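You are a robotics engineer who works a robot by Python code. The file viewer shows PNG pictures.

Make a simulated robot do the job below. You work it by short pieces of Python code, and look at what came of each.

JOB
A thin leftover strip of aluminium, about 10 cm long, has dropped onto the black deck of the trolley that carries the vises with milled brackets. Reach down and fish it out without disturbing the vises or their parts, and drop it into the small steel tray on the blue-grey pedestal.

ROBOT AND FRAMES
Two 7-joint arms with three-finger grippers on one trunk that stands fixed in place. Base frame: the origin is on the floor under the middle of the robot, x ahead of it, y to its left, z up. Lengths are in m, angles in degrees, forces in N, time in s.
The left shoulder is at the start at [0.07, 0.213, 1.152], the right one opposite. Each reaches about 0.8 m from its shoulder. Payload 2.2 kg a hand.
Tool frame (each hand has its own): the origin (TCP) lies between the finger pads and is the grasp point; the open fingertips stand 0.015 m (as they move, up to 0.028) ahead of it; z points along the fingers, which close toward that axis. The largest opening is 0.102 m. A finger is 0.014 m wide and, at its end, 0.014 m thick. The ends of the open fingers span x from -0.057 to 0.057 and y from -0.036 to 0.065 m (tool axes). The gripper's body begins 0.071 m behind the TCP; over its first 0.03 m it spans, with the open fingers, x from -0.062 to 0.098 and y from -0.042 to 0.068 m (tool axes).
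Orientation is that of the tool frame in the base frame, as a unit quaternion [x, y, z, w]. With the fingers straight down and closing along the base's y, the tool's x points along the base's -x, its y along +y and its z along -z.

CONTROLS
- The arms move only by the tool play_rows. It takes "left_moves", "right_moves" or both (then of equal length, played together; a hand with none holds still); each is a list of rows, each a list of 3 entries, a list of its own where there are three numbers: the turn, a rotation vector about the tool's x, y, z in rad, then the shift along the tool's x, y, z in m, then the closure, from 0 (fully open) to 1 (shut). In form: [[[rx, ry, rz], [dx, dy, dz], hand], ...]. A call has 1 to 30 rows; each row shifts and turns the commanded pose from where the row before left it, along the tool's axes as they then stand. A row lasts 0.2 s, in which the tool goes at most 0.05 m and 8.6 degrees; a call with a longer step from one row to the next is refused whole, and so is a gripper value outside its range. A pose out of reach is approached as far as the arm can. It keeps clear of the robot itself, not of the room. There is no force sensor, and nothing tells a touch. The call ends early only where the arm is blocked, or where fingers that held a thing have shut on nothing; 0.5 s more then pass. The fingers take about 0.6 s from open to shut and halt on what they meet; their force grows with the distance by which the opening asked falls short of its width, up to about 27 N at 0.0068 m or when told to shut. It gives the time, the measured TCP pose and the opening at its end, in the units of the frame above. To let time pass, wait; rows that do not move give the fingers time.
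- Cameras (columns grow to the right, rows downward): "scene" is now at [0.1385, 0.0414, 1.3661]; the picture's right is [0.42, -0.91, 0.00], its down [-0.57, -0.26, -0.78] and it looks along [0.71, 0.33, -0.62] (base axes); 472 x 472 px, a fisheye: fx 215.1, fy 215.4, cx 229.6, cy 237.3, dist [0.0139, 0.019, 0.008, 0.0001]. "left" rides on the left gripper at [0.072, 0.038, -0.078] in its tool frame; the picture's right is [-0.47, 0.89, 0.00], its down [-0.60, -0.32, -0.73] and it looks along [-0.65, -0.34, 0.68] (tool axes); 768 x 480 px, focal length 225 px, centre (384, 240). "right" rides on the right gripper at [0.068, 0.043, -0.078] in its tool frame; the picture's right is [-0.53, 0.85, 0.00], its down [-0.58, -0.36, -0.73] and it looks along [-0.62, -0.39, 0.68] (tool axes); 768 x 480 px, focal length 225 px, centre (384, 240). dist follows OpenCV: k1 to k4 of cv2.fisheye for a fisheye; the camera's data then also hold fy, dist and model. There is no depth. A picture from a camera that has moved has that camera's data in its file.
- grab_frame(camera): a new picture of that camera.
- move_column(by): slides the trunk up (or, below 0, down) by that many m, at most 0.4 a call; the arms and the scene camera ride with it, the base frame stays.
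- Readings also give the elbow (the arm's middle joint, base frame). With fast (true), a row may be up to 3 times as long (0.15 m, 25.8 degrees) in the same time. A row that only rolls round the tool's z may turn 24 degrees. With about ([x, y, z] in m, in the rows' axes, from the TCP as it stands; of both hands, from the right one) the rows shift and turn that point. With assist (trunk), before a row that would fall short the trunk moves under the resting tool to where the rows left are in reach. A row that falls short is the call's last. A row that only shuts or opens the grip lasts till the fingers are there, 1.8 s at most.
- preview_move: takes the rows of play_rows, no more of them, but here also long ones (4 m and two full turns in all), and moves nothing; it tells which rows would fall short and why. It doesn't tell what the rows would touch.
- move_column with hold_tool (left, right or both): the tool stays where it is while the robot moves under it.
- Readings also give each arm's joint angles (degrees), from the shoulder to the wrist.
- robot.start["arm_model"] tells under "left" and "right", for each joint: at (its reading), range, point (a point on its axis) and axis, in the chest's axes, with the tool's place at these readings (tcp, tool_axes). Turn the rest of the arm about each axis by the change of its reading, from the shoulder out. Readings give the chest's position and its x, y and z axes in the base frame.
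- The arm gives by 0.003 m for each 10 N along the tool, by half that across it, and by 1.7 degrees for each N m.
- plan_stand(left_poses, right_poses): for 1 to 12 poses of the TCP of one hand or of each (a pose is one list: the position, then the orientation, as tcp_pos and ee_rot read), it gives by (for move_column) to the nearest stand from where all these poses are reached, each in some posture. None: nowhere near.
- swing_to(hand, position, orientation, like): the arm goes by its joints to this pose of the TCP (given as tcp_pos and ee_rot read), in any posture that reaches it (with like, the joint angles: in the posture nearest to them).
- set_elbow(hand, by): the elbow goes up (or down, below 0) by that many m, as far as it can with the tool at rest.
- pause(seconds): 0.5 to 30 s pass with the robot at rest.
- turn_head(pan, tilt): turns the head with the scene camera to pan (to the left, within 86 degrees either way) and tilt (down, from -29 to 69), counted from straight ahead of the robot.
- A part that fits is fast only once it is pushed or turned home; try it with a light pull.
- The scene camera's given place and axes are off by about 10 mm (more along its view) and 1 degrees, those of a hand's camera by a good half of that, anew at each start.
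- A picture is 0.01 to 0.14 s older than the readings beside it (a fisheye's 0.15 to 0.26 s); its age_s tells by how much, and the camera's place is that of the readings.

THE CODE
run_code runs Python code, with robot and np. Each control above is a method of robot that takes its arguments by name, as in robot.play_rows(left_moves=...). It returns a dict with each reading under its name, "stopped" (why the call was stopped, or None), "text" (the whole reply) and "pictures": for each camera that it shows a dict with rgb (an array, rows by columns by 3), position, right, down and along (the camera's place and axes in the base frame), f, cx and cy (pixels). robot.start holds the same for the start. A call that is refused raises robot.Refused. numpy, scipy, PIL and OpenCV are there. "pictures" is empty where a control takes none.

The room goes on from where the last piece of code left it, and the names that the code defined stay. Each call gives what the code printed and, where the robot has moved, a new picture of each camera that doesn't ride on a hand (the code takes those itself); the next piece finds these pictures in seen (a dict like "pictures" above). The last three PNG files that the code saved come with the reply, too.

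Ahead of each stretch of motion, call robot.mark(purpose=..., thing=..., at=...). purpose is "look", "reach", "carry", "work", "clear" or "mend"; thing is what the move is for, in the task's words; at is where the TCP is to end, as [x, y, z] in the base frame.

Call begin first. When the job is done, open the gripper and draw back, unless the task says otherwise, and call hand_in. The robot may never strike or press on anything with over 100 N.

Request:
begin()

```text
The code runs in /workdir/runs/start0.
time_s: 0.0
left_tcp_pos: [0.4397, 0.3622, 1.1092]
left_ee_rot: [-0.001, 1.0, 0.0, 0.0]
left_opening: 0.1001
left_joint angles: [-26.1, 125.2, 33.9, 95.6, 121.2, -89.6, 23.6]
left_elbow: [0.1728, 0.4498, 1.3072]
right_tcp_pos: [0.474, -0.0506, 1.1496]
right_ee_rot: [0.0, 1.0, 0.001, 0.0]
right_opening: 0.0995
right_joint angles: [106.6, 16.7, -73.0, 79.2, -77.3, 113.8, -112.4]
right_elbow: [0.3539, -0.2714, 1.2458]
trunk travel left (down, up): [-0.69, 0.25]
chest position: [-0.0011, 0.0007, 1.1526]
chest axes: [[1.0, 0.0, 0.0], [0.0, 1.0, 0.0], [0.0, 0.0, 1.0]]
head pan, tilt: [25.1, 38.6]
at 0 s; pictures: scene
```

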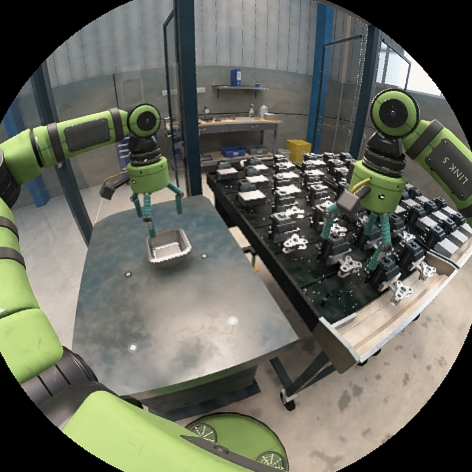

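```python
from PIL import Image
import cv2
print(robot.start.keys())
print(robot.start['arm_model'])
def save(p,name,s=1):
    im=Image.fromarray(p['rgb'])
    if s!=1: im=im.resize((int(im.width*s),int(im.height*s)),Image.LANCZOS)
    im.save(name)
P={}
for c in ['scene','left','right']:
    r=robot.grab_frame(camera=c)
    P[c]=r['pictures'][c]
    print({k:v for k,v in P[c].items() if k!='rgb'})
    save(P[c],c+'.png',2.5 if c=='scene' else 2)
```

```text
dict_keys(['stopped', 'text', 'time_s', 'left_tcp_pos', 'left_ee_rot', 'left_opening', 'left_joint angles', 'left_elbow', 'right_tcp_pos', 'right_ee_rot', 'right_opening', 'right_joint angles', 'right_elbow', 'trunk travel left (down, up)', 'chest position', 'chest axes', 'head pan, tilt', 'pictures', 'arm_model'])
{'left': {'at': [-26.1, 125.15, 33.91, 95.58, 121.24, -89.64, 23.59], 'range': [[-66.0, 170.0], [-23.0, 147.0], [-147.0, 147.0], [2.0, 144.0], [-164.0, 164.0], [-115.0, 115.0], [-172.0, 172.0]], 'point': [[0.07, 0.1462, 0.0], [0.07, 0.2133, 0.0], [0.0929, 0.2873, 0.0468], [0.1736, 0.4507, 0.1572], [0.2651, 0.4376, 0.1716], [0.4387, 0.362, 0.1705], [0.4387, 0.362, 0.1155]], 'axis': [[0.0, -1.0, 0.0], [0.8981, 0.0, -0.4399], [-0.2532, -0.8176, -0.517], [0.2025, 0.4778, -0.8548], [-0.9169, 0.3991, 0.0059], [-0.3991, -0.9169, -0.0003], [-0.0005, -0.0002, 1.0]], 'slides': [False, False, False, False, False, False, False], 'tcp': [0.4388, 0.3621, -0.043], 'tool_axes': [[-1.0, -0.0012, -0.0005], [-0.0012, 1.0, 0.0002], [0.0005, 0.0002, -1.0]]}, 'right': {'at': [106.61, 16.67, -73.04, 79.15, -77.3, 113.79, -112.44], 'range': [[-66.0, 170.0], [-23.0, 147.0], [-147.0, 147.0], [2.0, 144.0], [-164.0, 164.0], [-115.0, 115.0], [-172.0, 172.0]], 'point': [[0.07, -0.1462, 0.0], [0.07, -0.2133, 0.0], [0.1531, -0.2392, 0.0248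], [0.352, -0.2735, 0.0929], [0.4081, -0.2112, 0.1346], [0.4742, -0.051, 0.2109], [0.4742, -0.051, 0.1559]], 'axis': [[0.0, -1.0, 0.0], [0.2858, 0.0, -0.9583], [0.918, -0.2869, 0.2738], [-0.3536, -0.2795, 0.8927], [0.3491, 0.8459, 0.4031], [-0.9243, 0.3817, -0.0004], [0.0003, -0.0003, -1.0]], 'slides': [False, False, False, False, False, False, False], 'tcp': [0.4742, -0.0511, -0.0026], 'tool_axes': [[-1.0, -0.0001, -0.0003], [-0.0001, 1.0, -0.0003], [0.0003, -0.0003, -1.0]]}}
{'position': array([0.1385, 0.0414, 1.3661]), 'right': array([ 0.4239, -0.9057,  0.    ]), 'down': array([-0.5653, -0.2646, -0.7813]), 'along': array([ 0.7076,  0.3312, -0.6242]), 'f': 215.1, 'cx': 229.6, 'cy': 237.3, 'fy': 215.4, 'dist': array([0.0139, 0.019 , 0.008 , 0.0001]), 'model': 'fisheye', 'age_s': 0.194}
{'position': array([0.3668, 0.3995, 1.1878]), 'right': array([0.4639, 0.8859, 0.0022]), 'down': array([ 0.6034, -0.3178,  0.7314]), 'along': array([ 0.6486, -0.338 , -0.6819]), 'f': 225.0, 'cx': 384.0, 'cy': 240.0, 'age_s': 0.108}
{'position': array([ 0.4061, -0.0077,  1.2277]), 'right': array([5.347e-01, 8.451e-01, 2.000e-04]), 'down': array([ 0.577 , -0.3653,  0.7305]), 'along': array([ 0.6174, -0.3905, -0.6829]), 'f': 225.0, 'cx': 384.0, 'cy': 240.0, 'age_s': 0.115}
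at 0 s; pictures: scene.png, left.png, right.png
```

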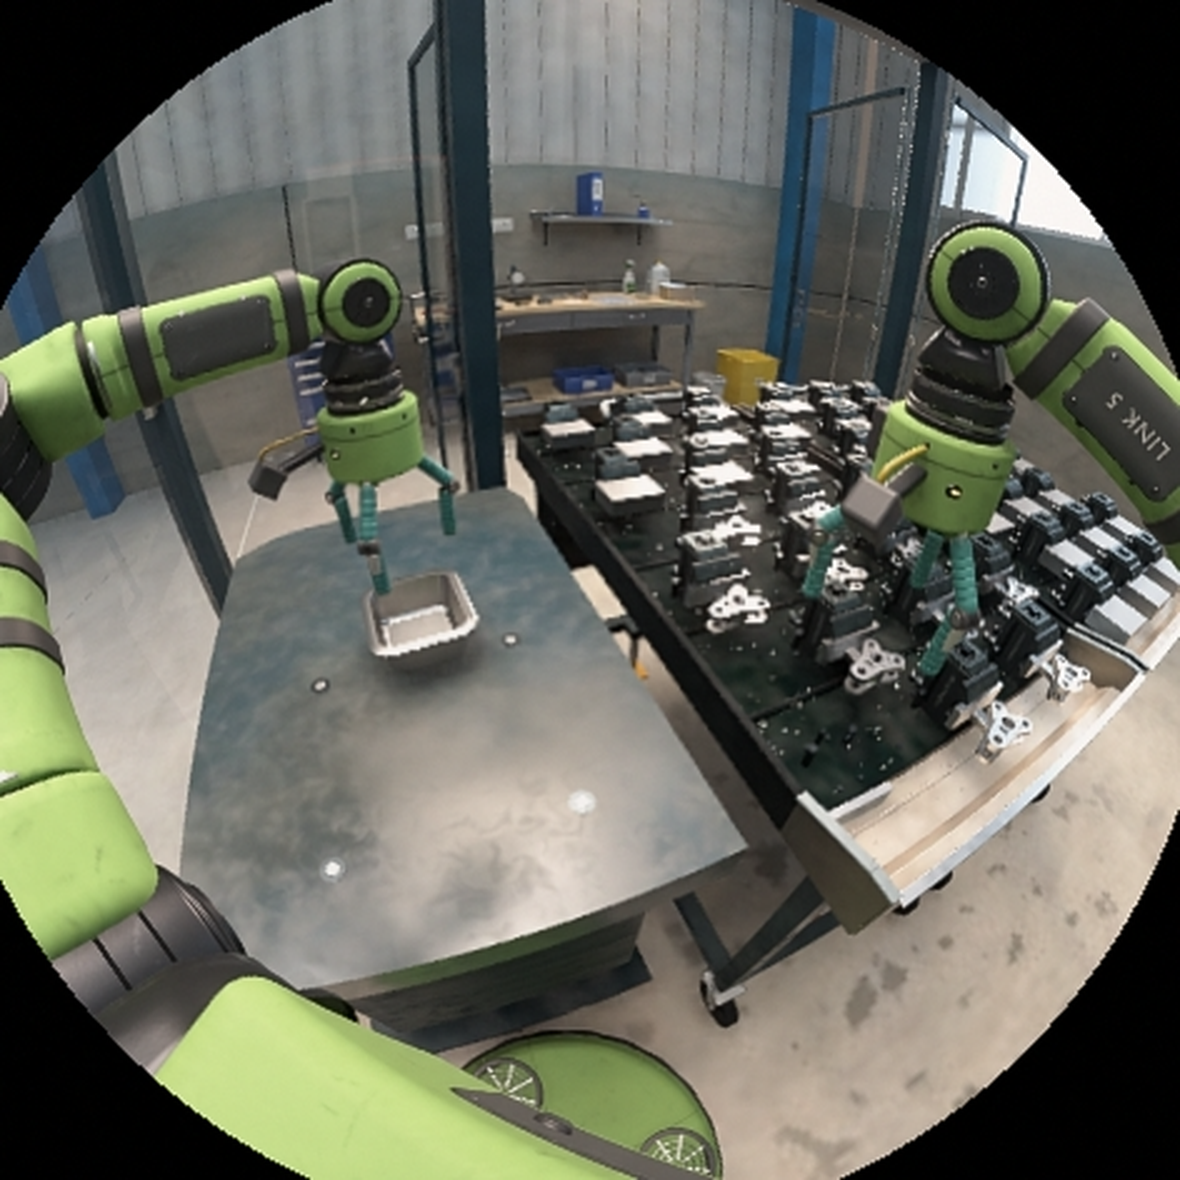

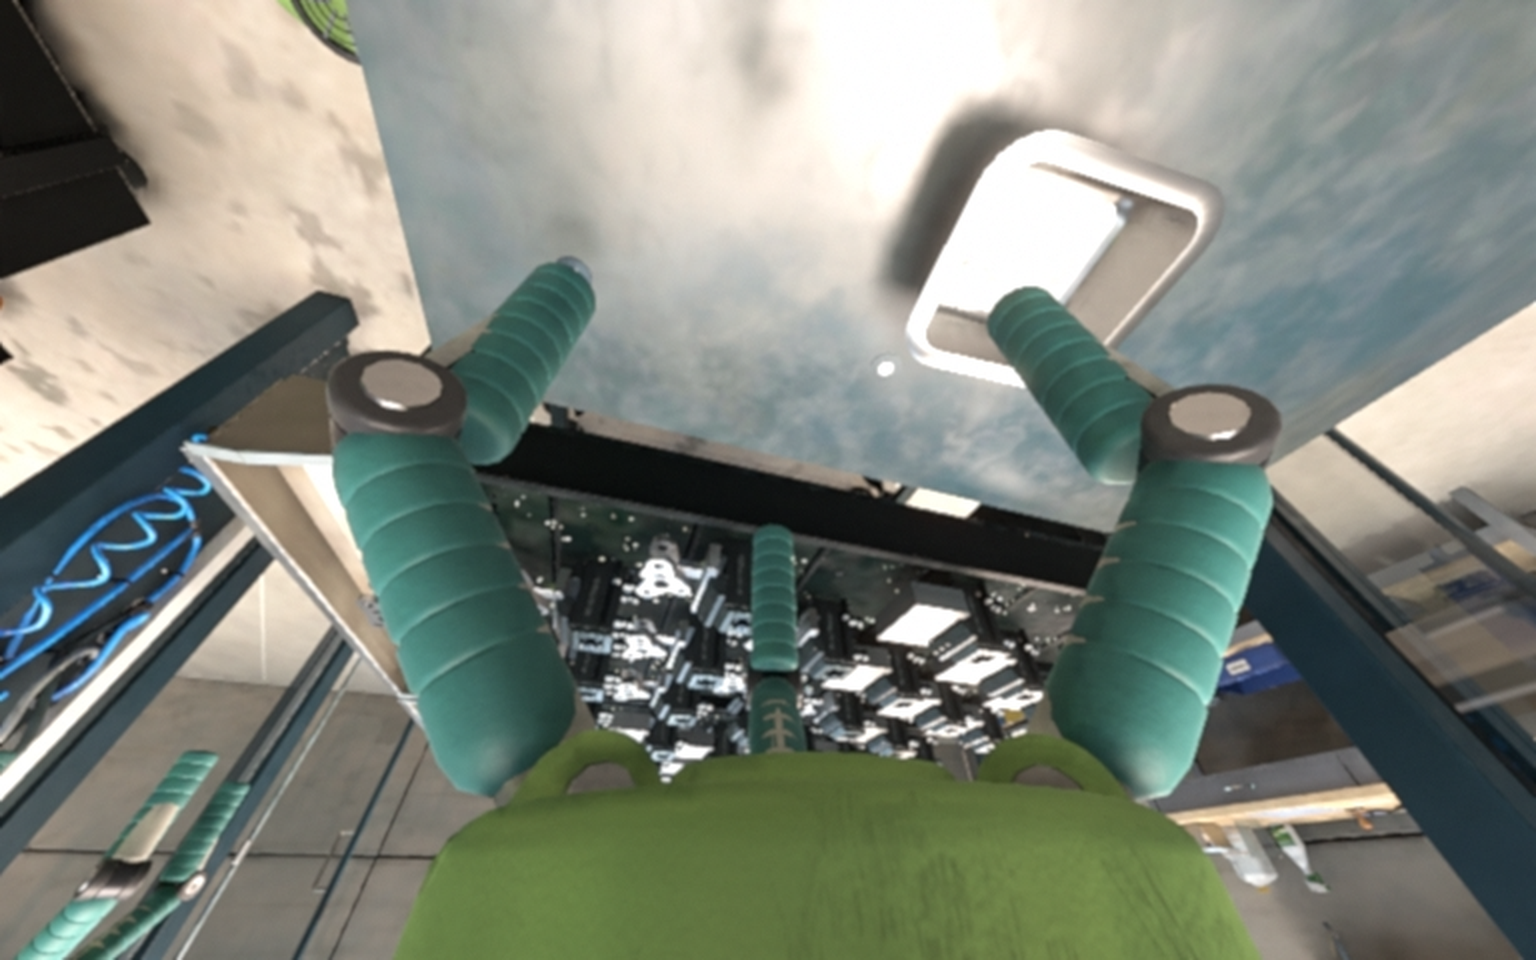

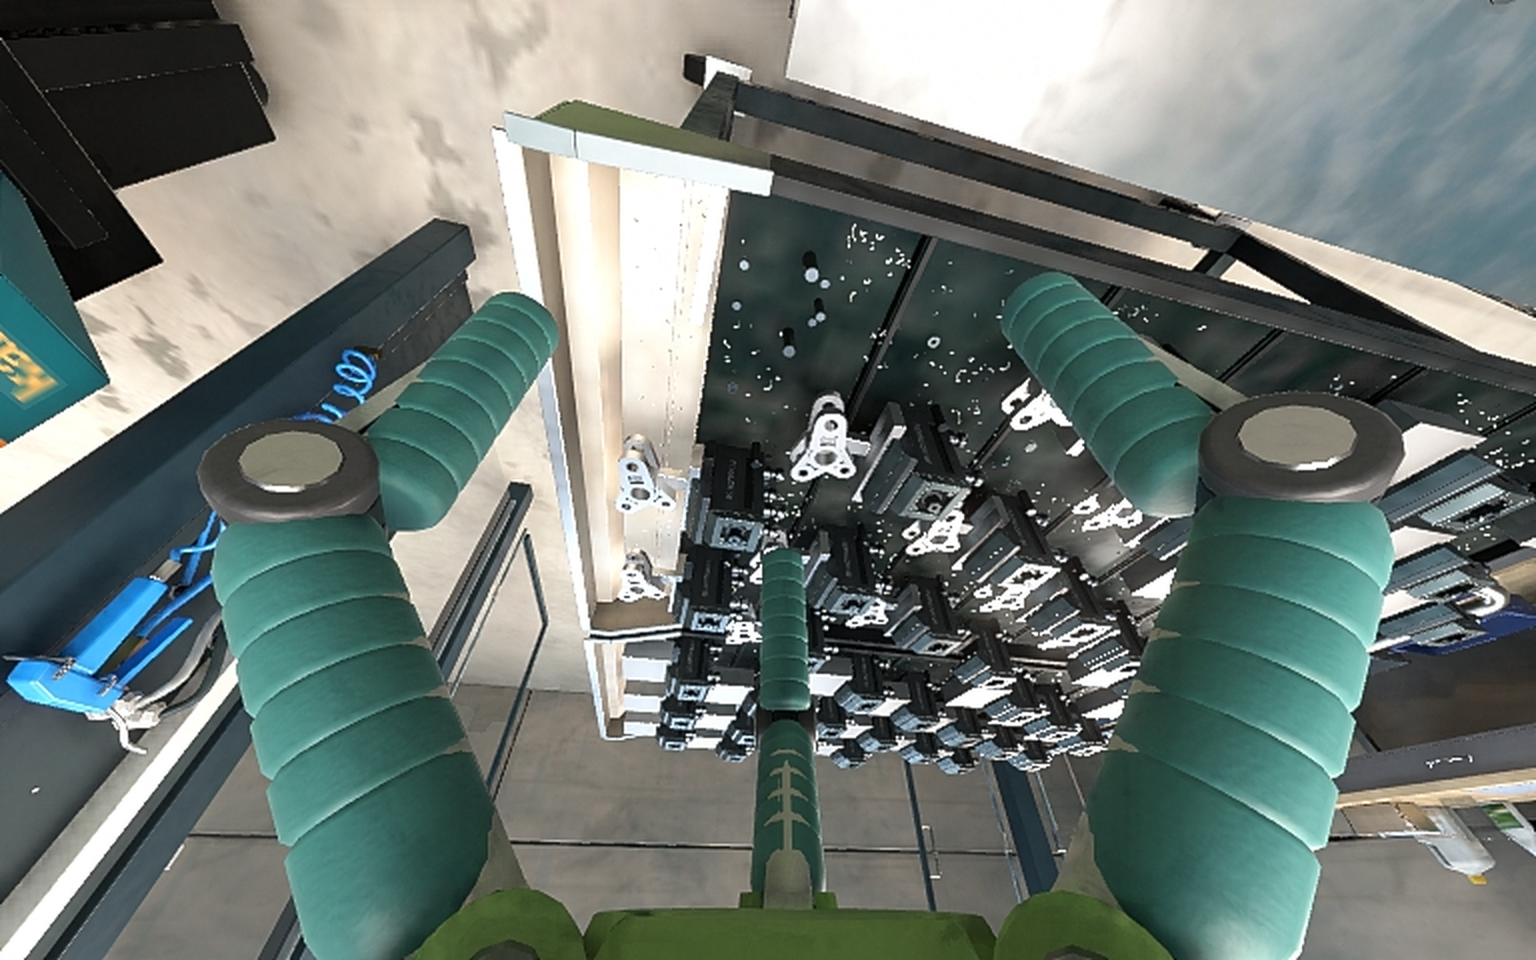

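```python
def crop(p,box,name,s=4,rot=False):
    im=Image.fromarray(p['rgb']).crop(box)
    im=im.resize((int(im.width*s),int(im.height*s)),Image.BICUBIC)
    if rot: im=im.rotate(180)
    im.save(name)
crop(P['scene'],(200,140,472,380),'a.png',5)
crop(P['right'],(290,70,620,340),'b.png',4)
crop(P['left'],(230,210,570,400),'c.png',4)
```

```text
at 0 s; pictures: a.png, b.png, c.png
```

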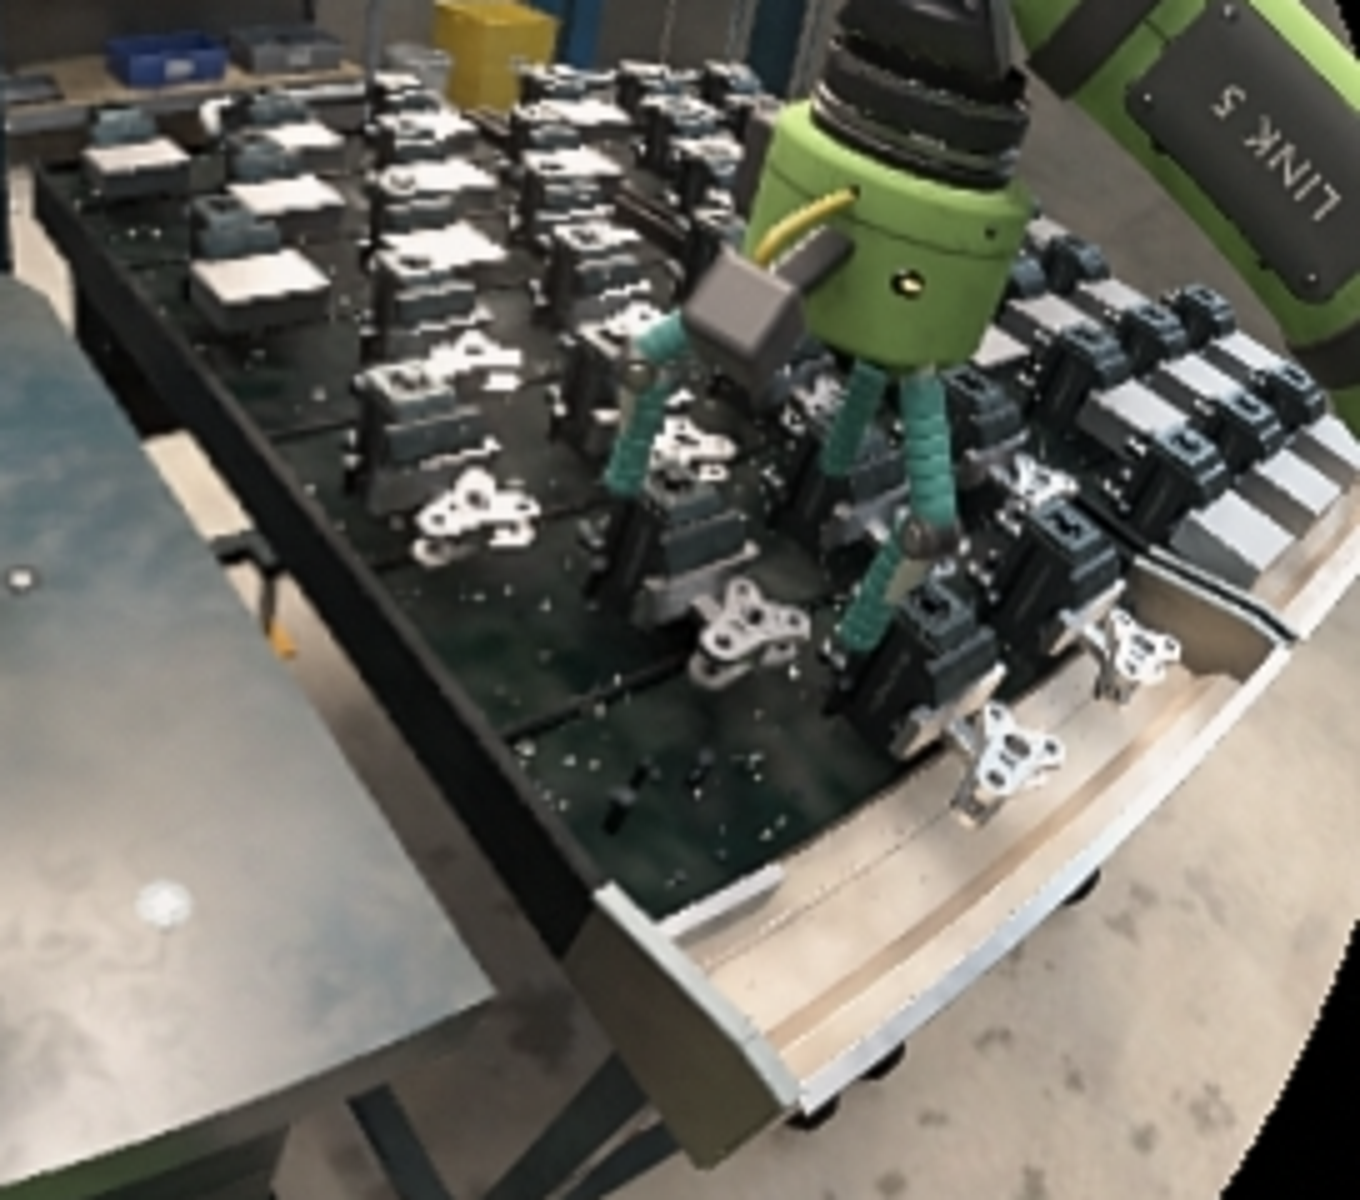

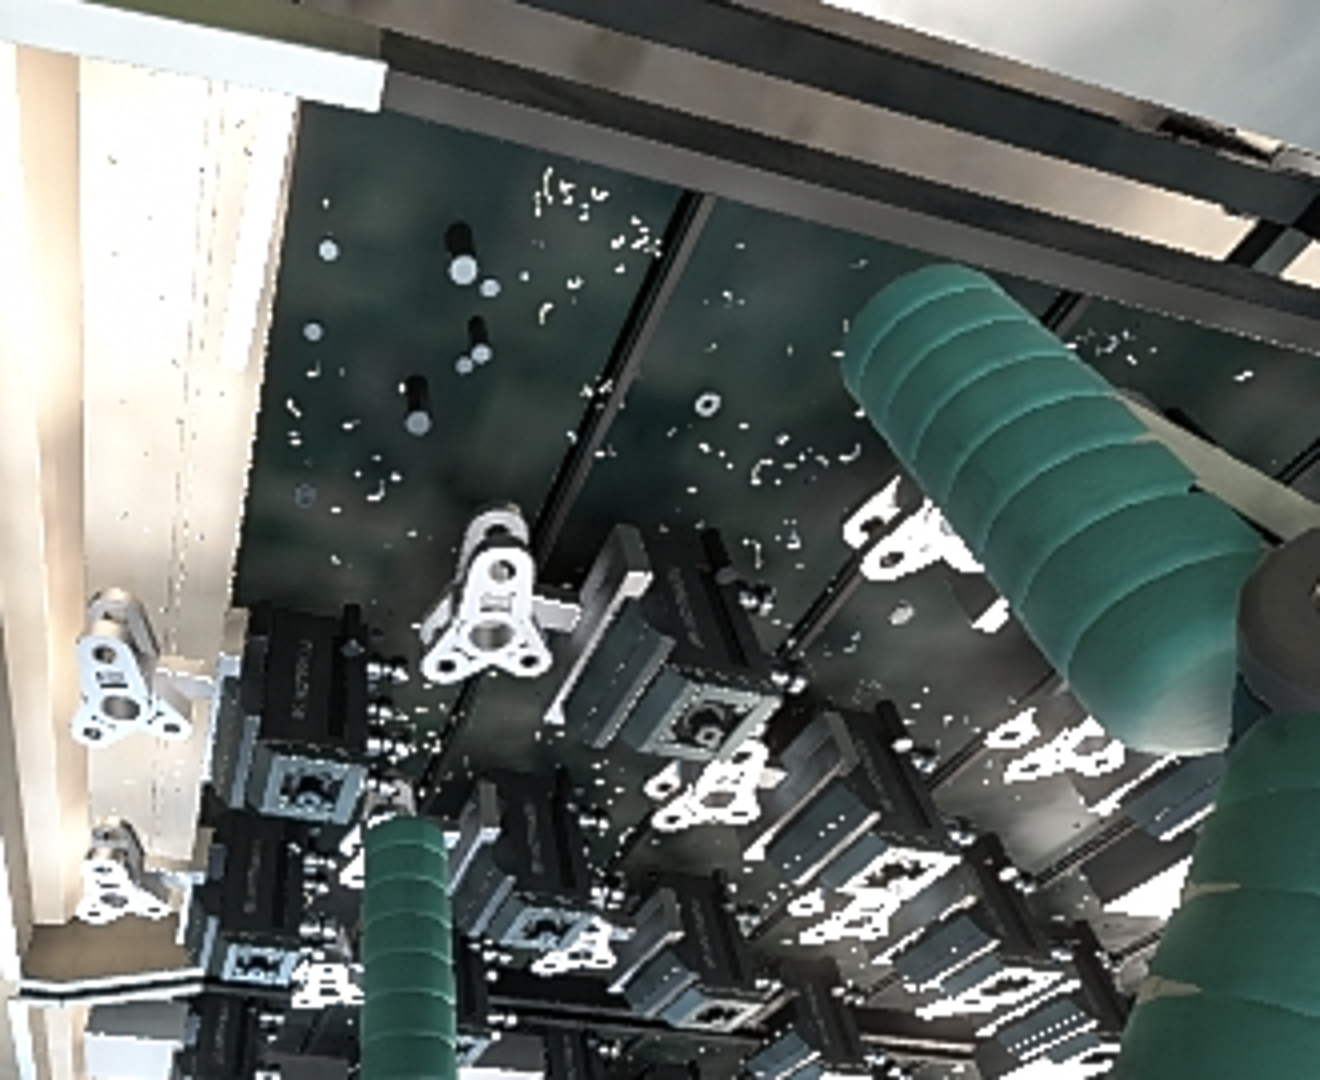

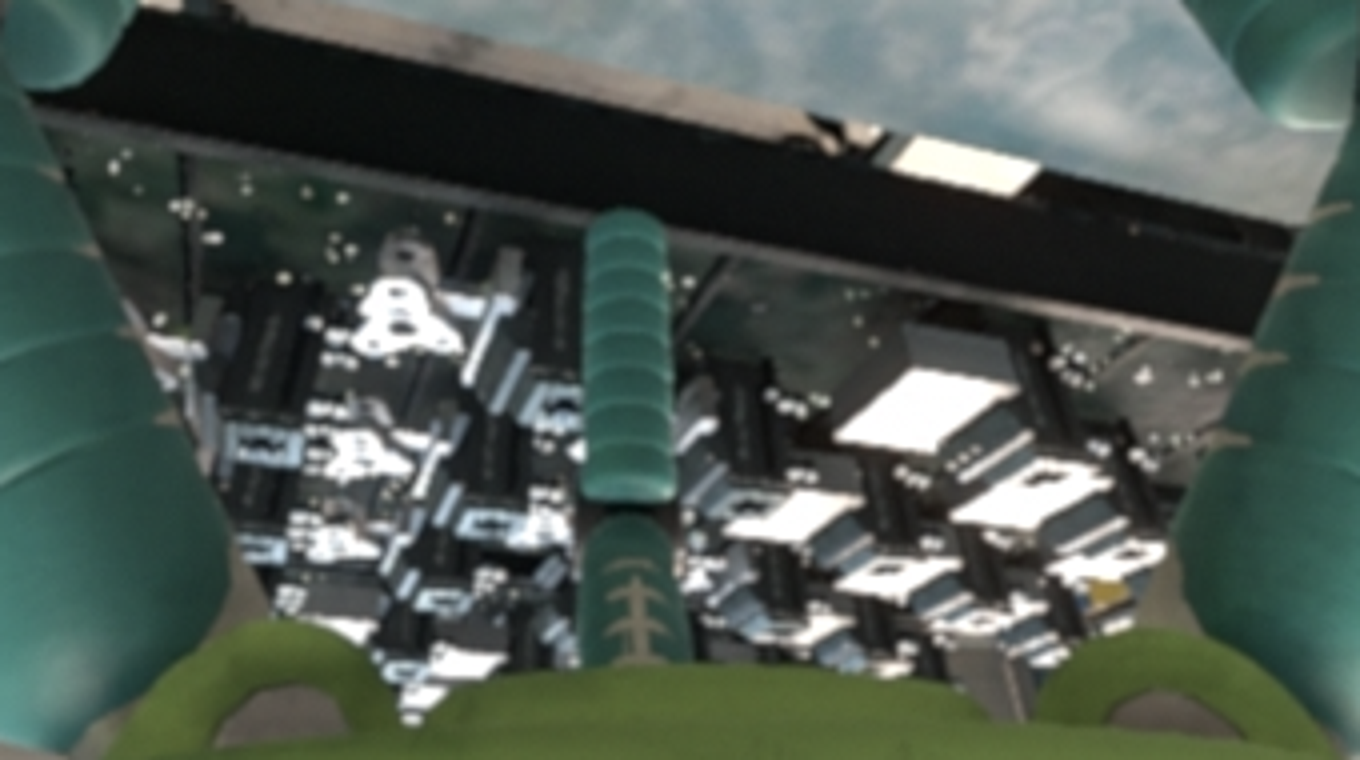

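```python
crop(P['scene'],(300,285,390,360),'a.png',14)
crop(P['right'],(310,70,410,200),'b.png',9)
a=P['right']['rgb'][70:200,310:410].astype(float)
a=np.clip((a-190)/65,0,1)**1.5*255
Image.fromarray(a.astype(np.uint8)).resize((900,1170),Image.BICUBIC).save('c.png')
```

```text
at 0 s; pictures: a.png, b.png, c.png
```

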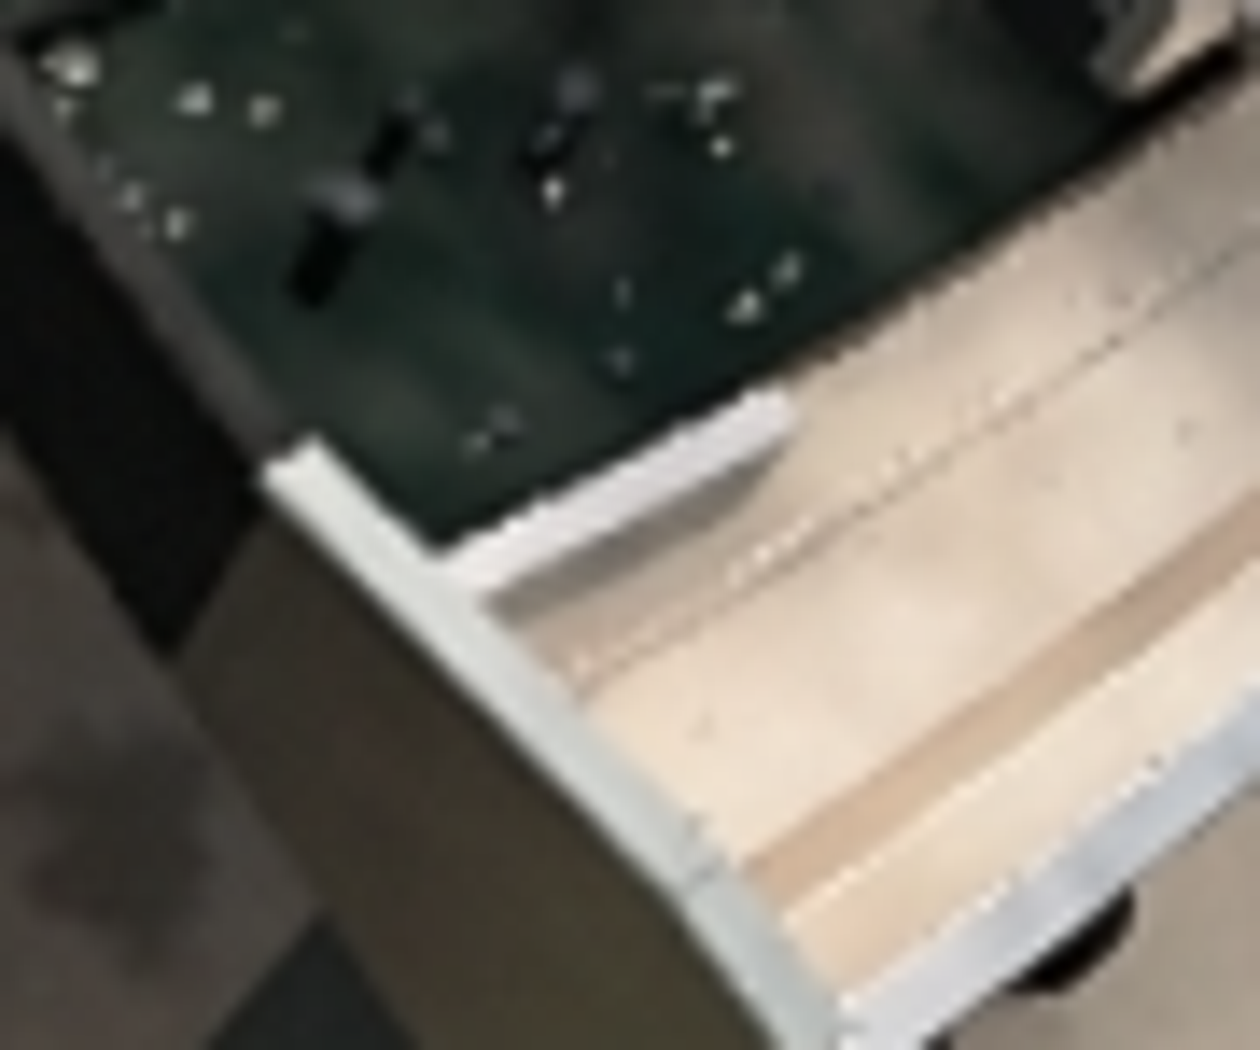

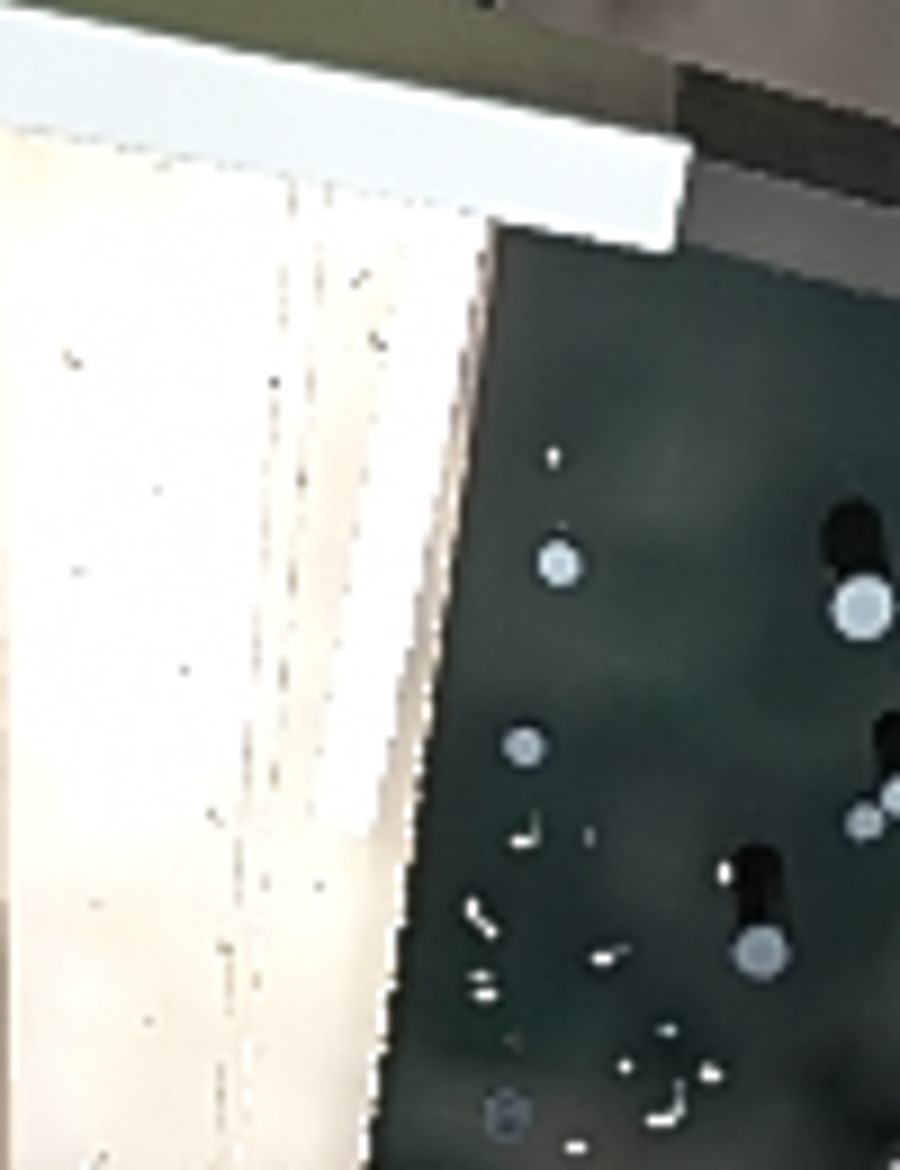

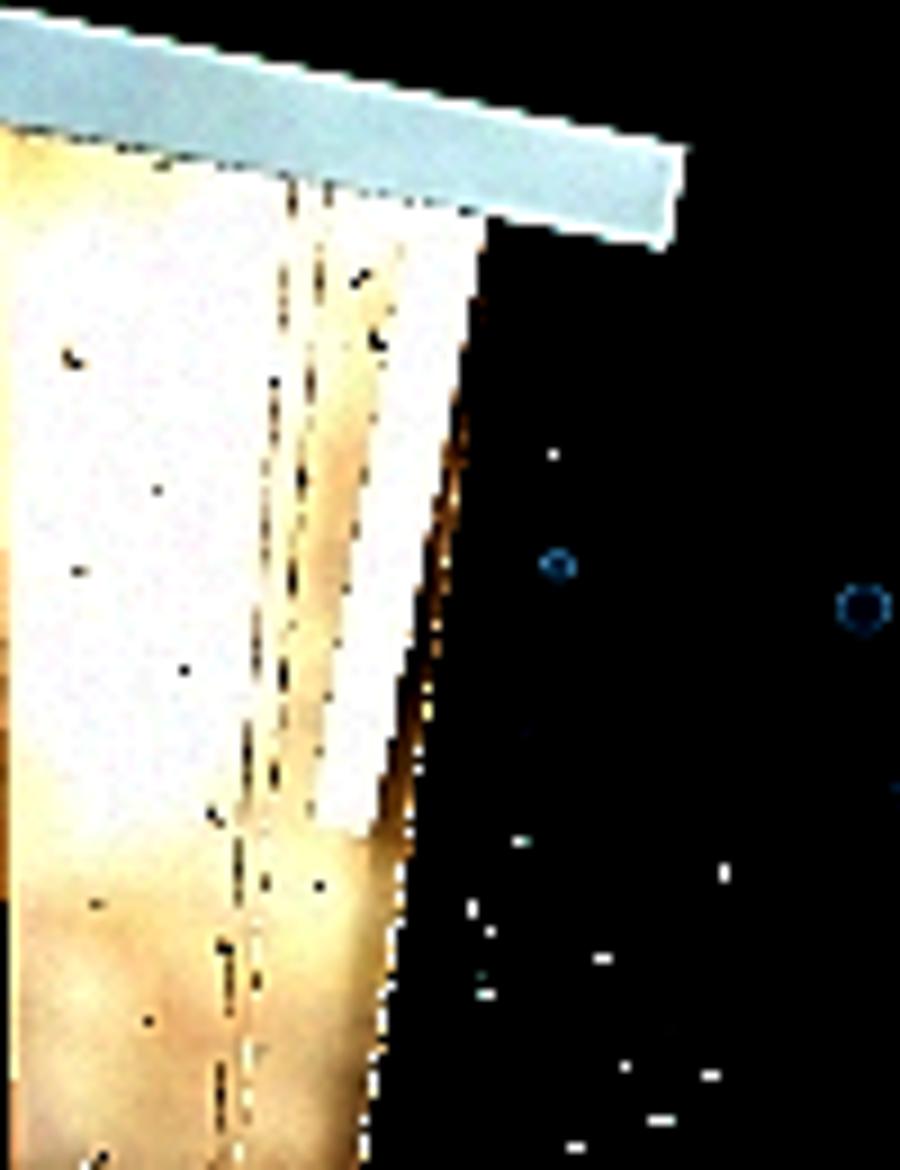

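```python
def ray(p,u,v):
    if p.get('model')=='fisheye':
        K=np.array([[p['f'],0,p['cx']],[0,p['fy'],p['cy']],[0,0,1]])
        xd=(u-p['cx'])/p['f']; yd=(v-p['cy'])/p['fy']
        td=np.hypot(xd,yd); k=p['dist']; t=td
        for i in range(30):
            f=t*(1+k[0]*t**2+k[1]*t**4+k[2]*t**6+k[3]*t**8)-td
            df=1+3*k[0]*t**2+5*k[1]*t**4+7*k[2]*t**6+9*k[3]*t**8
            t-=f/df
        d=np.array([np.sin(t)*xd/td,np.sin(t)*yd/td,np.cos(t)])
    else:
        d=np.array([(u-p['cx'])/p['f'],(v-p['cy'])/p['f'],1.0])
    d=d[0]*np.array(p['right'])+d[1]*np.array(p['down'])+d[2]*np.array(p['along'])
    return np.array(p['position']),d/np.linalg.norm(d)
def proj(p,X):
    X=np.asarray(X,float)-p['position']
    x=X@p['right'];y=X@p['down'];z=X@p['along']
    if p.get('model')=='fisheye':
        r=np.hypot(x,y);t=np.arctan2(r,z);k=p['dist']
        td=t*(1+k[0]*t**2+k[1]*t**4+k[2]*t**6+k[3]*t**8)
        return np.stack([p['cx']+p['f']*td*x/r,p['cy']+p['fy']*td*y/r],-1)
    return np.stack([p['cx']+p['f']*x/z,p['cy']+p['f']*y/z],-1)
def tri(obs):
    A=np.zeros((3,3));b=np.zeros(3);R=[]
    for p,u,v in obs:
        o,d=ray(p,u,v);M=np.eye(3)-np.outer(d,d);A+=M;b+=M@o;R.append((o,M))
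    X=np.linalg.solve(A,b)
    return X,[round(float(np.linalg.norm(M@(X-o))),4) for o,M in R]
def onz(p,u,v,z):
    o,d=ray(p,u,v);return o+d*(z-o[2])/d[2]
np.set_printoptions(precision=4,suppress=True)
S=P['scene'];Rr=P['right'];L=P['left']
def sa(x,y):return (S,300+x/14-.5,285+y/14-.5)
def rb(x,y):return (Rr,310+x/9-.5,70+y/9-.5)
print('bar end',tri([sa(785,400),rb(342,830)]))
print('rim corner',tri([sa(315,435),rb(670,252)]))
print('rim corner2',tri([sa(262,472),rb(690,147)]))
print('pin1 top',tri([sa(345,197),rb(862,607)]))
print('pin3 top',tri([sa(577,88),rb(762,952)]))
print('pin1 base',tri([sa(308,290),rb(850,530)]))
print('bracket',tri([(S,200+755/5-.5,140+618/5-.5),(Rr,290+490/4-.5,70+635/4-.5)]))
print('bracket2',tri([(S,200+1017/5-.5,140+747/5-.5),(Rr,290+120/4-.5,70+708/4-.5)]))
print('ped screw',tri([(S,511/2.5-.5,639/2.5-.5),(L,885/2-.5,368/2-.5)]))
print('ped screw2',tri([(S,581/2.5-.5,802/2.5-.5),(L,572/2-.5,272/2-.5)]))
```

```text
bar end (array([ 0.528, -0.159,  0.883]), [0.0036, 0.0036])
rim corner (array([ 0.4778, -0.0578,  0.8988]), [0.0044, 0.0044])
rim corner2 (array([ 0.4692, -0.0496,  0.8952]), [0.0048, 0.0048])
pin1 top (array([ 0.5373, -0.0573,  0.896 ]), [0.0029, 0.0029])
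pin3 top (array([ 0.5829, -0.1031,  0.8958]), [0.0034, 0.0034])
pin1 base (array([ 0.5366, -0.0583,  0.8655]), [0.0041, 0.0041])
bracket (array([ 0.6807, -0.1215,  0.9255]), [0.002, 0.002])
bracket2 (array([ 0.6246, -0.3008,  0.9306]), [0.0033, 0.0033])
ped screw (array([0.6431, 0.3864, 0.7978]), [0.0015, 0.0015])
ped screw2 (array([0.433 , 0.1732, 0.7897]), [0.002, 0.002])
at 0 s; pictures: none, as the robot has not moved
```

```python
robot.mark(purpose="look",thing="strip of aluminium on the trolley's deck",at=[0.474,-0.0506,1.1496])
r=robot.turn_head(pan=-12,tilt=46)
print(r['text'])
S2=robot.grab_frame(camera='scene')['pictures']['scene']
print({k:v for k,v in S2.items() if k!='rgb'})
crop(S2,(90,60,390,320),'a.png',4.5)
```

```text
time_s: 1.4
left_tcp_pos: [0.4397, 0.3622, 1.1092]
left_ee_rot: [-0.001, 1.0, 0.0, 0.0]
left_opening: 0.1001
left_joint angles: [-26.1, 125.1, 33.9, 95.6, 121.2, -89.6, 23.6]
left_elbow: [0.1728, 0.4498, 1.3072]
right_tcp_pos: [0.474, -0.0506, 1.1496]
right_ee_rot: [0.0, 1.0, 0.001, 0.0]
right_opening: 0.0995
right_joint angles: [106.6, 16.7, -73.0, 79.2, -77.3, 113.8, -112.4]
right_elbow: [0.3539, -0.2714, 1.2458]
trunk travel left (down, up): [-0.69, 0.25]
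chest position: [-0.0011, 0.0007, 1.1526]
chest axes: [[1.0, 0.0, 0.0], [0.0, 1.0, 0.0], [0.0, 0.0, 1.0]]
head pan, tilt: [-12.0, 46.0]
{'position': array([ 0.139 , -0.0189,  1.3539]), 'right': array([-0.2071, -0.9783,  0.    ]), 'down': array([-0.7037,  0.149 , -0.6947]), 'along': array([ 0.6796, -0.1439, -0.7193]), 'f': 215.1, 'cx': 229.6, 'cy': 237.3, 'fy': 215.4, 'dist': array([0.0139, 0.019 , 0.008 , 0.0001]), 'model': 'fisheye', 'age_s': 0.192}
at 1 s; pictures: scene, a.png
```

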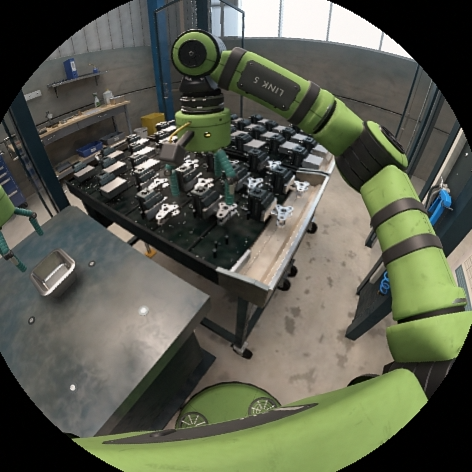

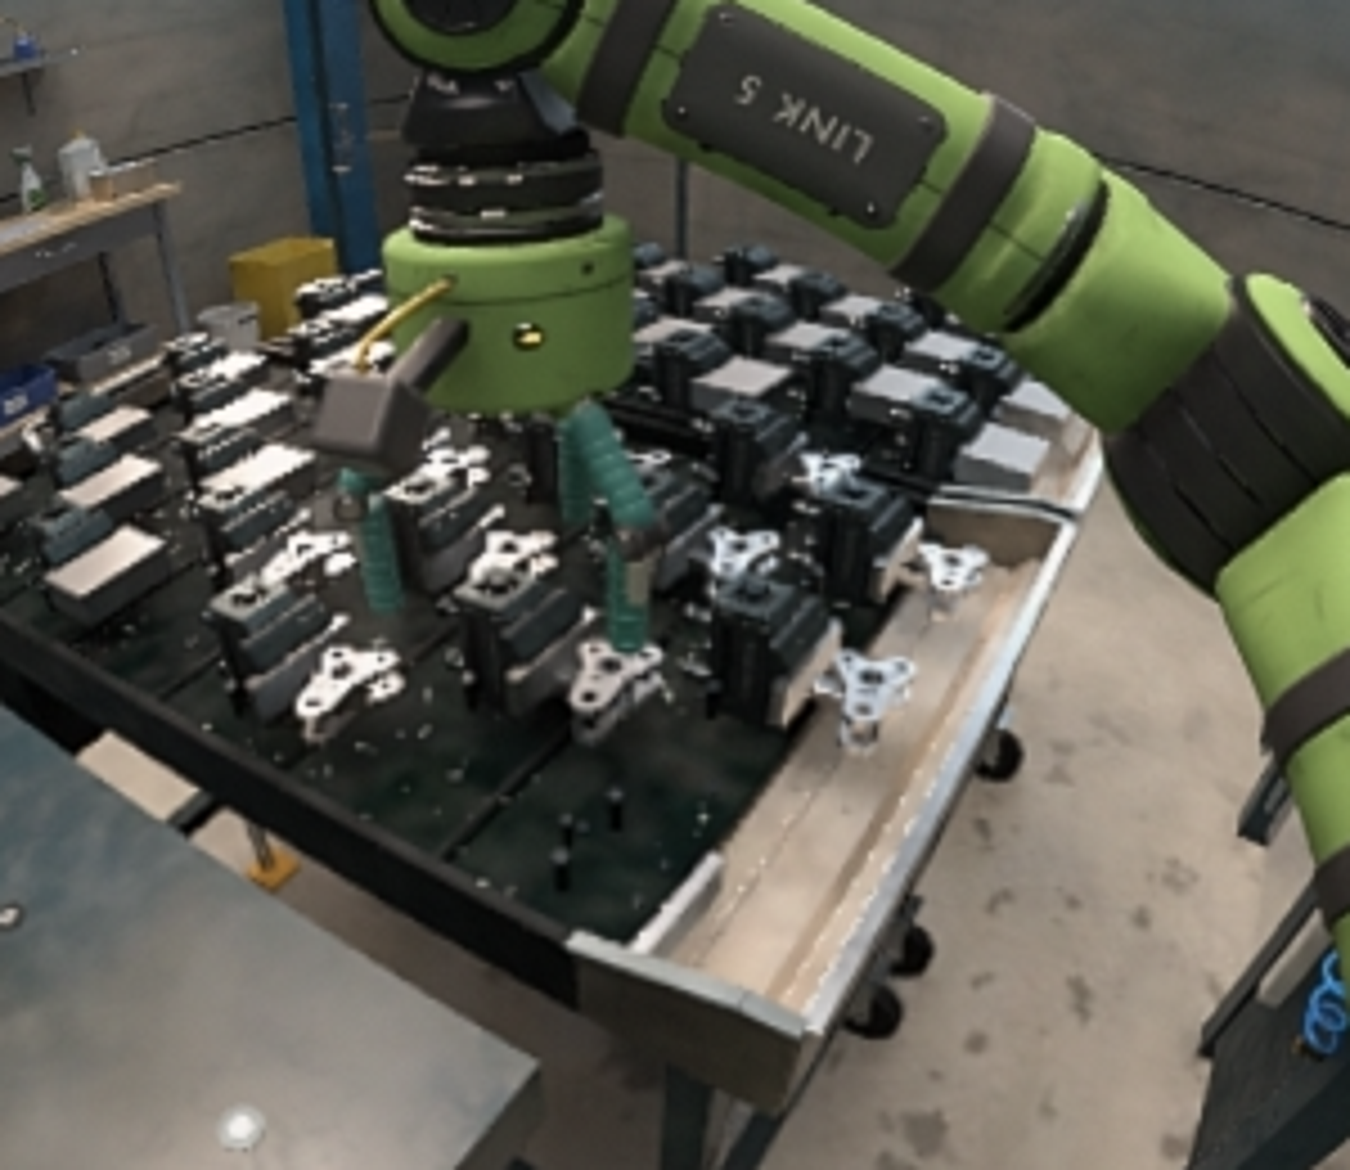

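```python
def ortho(p,z,xr,yr,res=0.0005,grid=0.05,gain=None):
    xs=np.arange(xr[1],xr[0],-res); ys=np.arange(yr[1],yr[0],-res)
    X,Y=np.meshgrid(xs,ys,indexing='ij')
    W=np.stack([X,Y,np.full_like(X,z)],-1)
    uv=proj(p,W).astype(np.float32)
    src=p['rgb']
    im=cv2.remap(src,uv[...,0],uv[...,1],cv2.INTER_CUBIC)
    im=np.ascontiguousarray(im)
    if grid:
        for x in np.arange(np.ceil(xr[0]/grid)*grid,xr[1],grid):
            i=int((xr[1]-x)/res); cv2.line(im,(0,i),(im.shape[1],i),(255,0,0),1); cv2.putText(im,'%.2f'%x,(2,i-2),0,0.5,(255,255,0),1)
        for y in np.arange(np.ceil(yr[0]/grid)*grid,yr[1],grid):
            j=int((yr[1]-y)/res); cv2.line(im,(j,0),(j,im.shape[0]),(255,0,0),1); cv2.putText(im,'%.2f'%y,(j+2,14),0,0.5,(255,255,0),1)
    return im
Image.fromarray(ortho(Rr,0.875,(0.3,0.9),(-0.4,0.25))).save('a.png')
Image.fromarray(ortho(S2,0.875,(0.3,0.9),(-0.4,0.25))).save('b.png')
crop(S2,(205,225,295,315),'c.png',13)
```

```text
at 1 s; pictures: a.png, b.png, c.png
```

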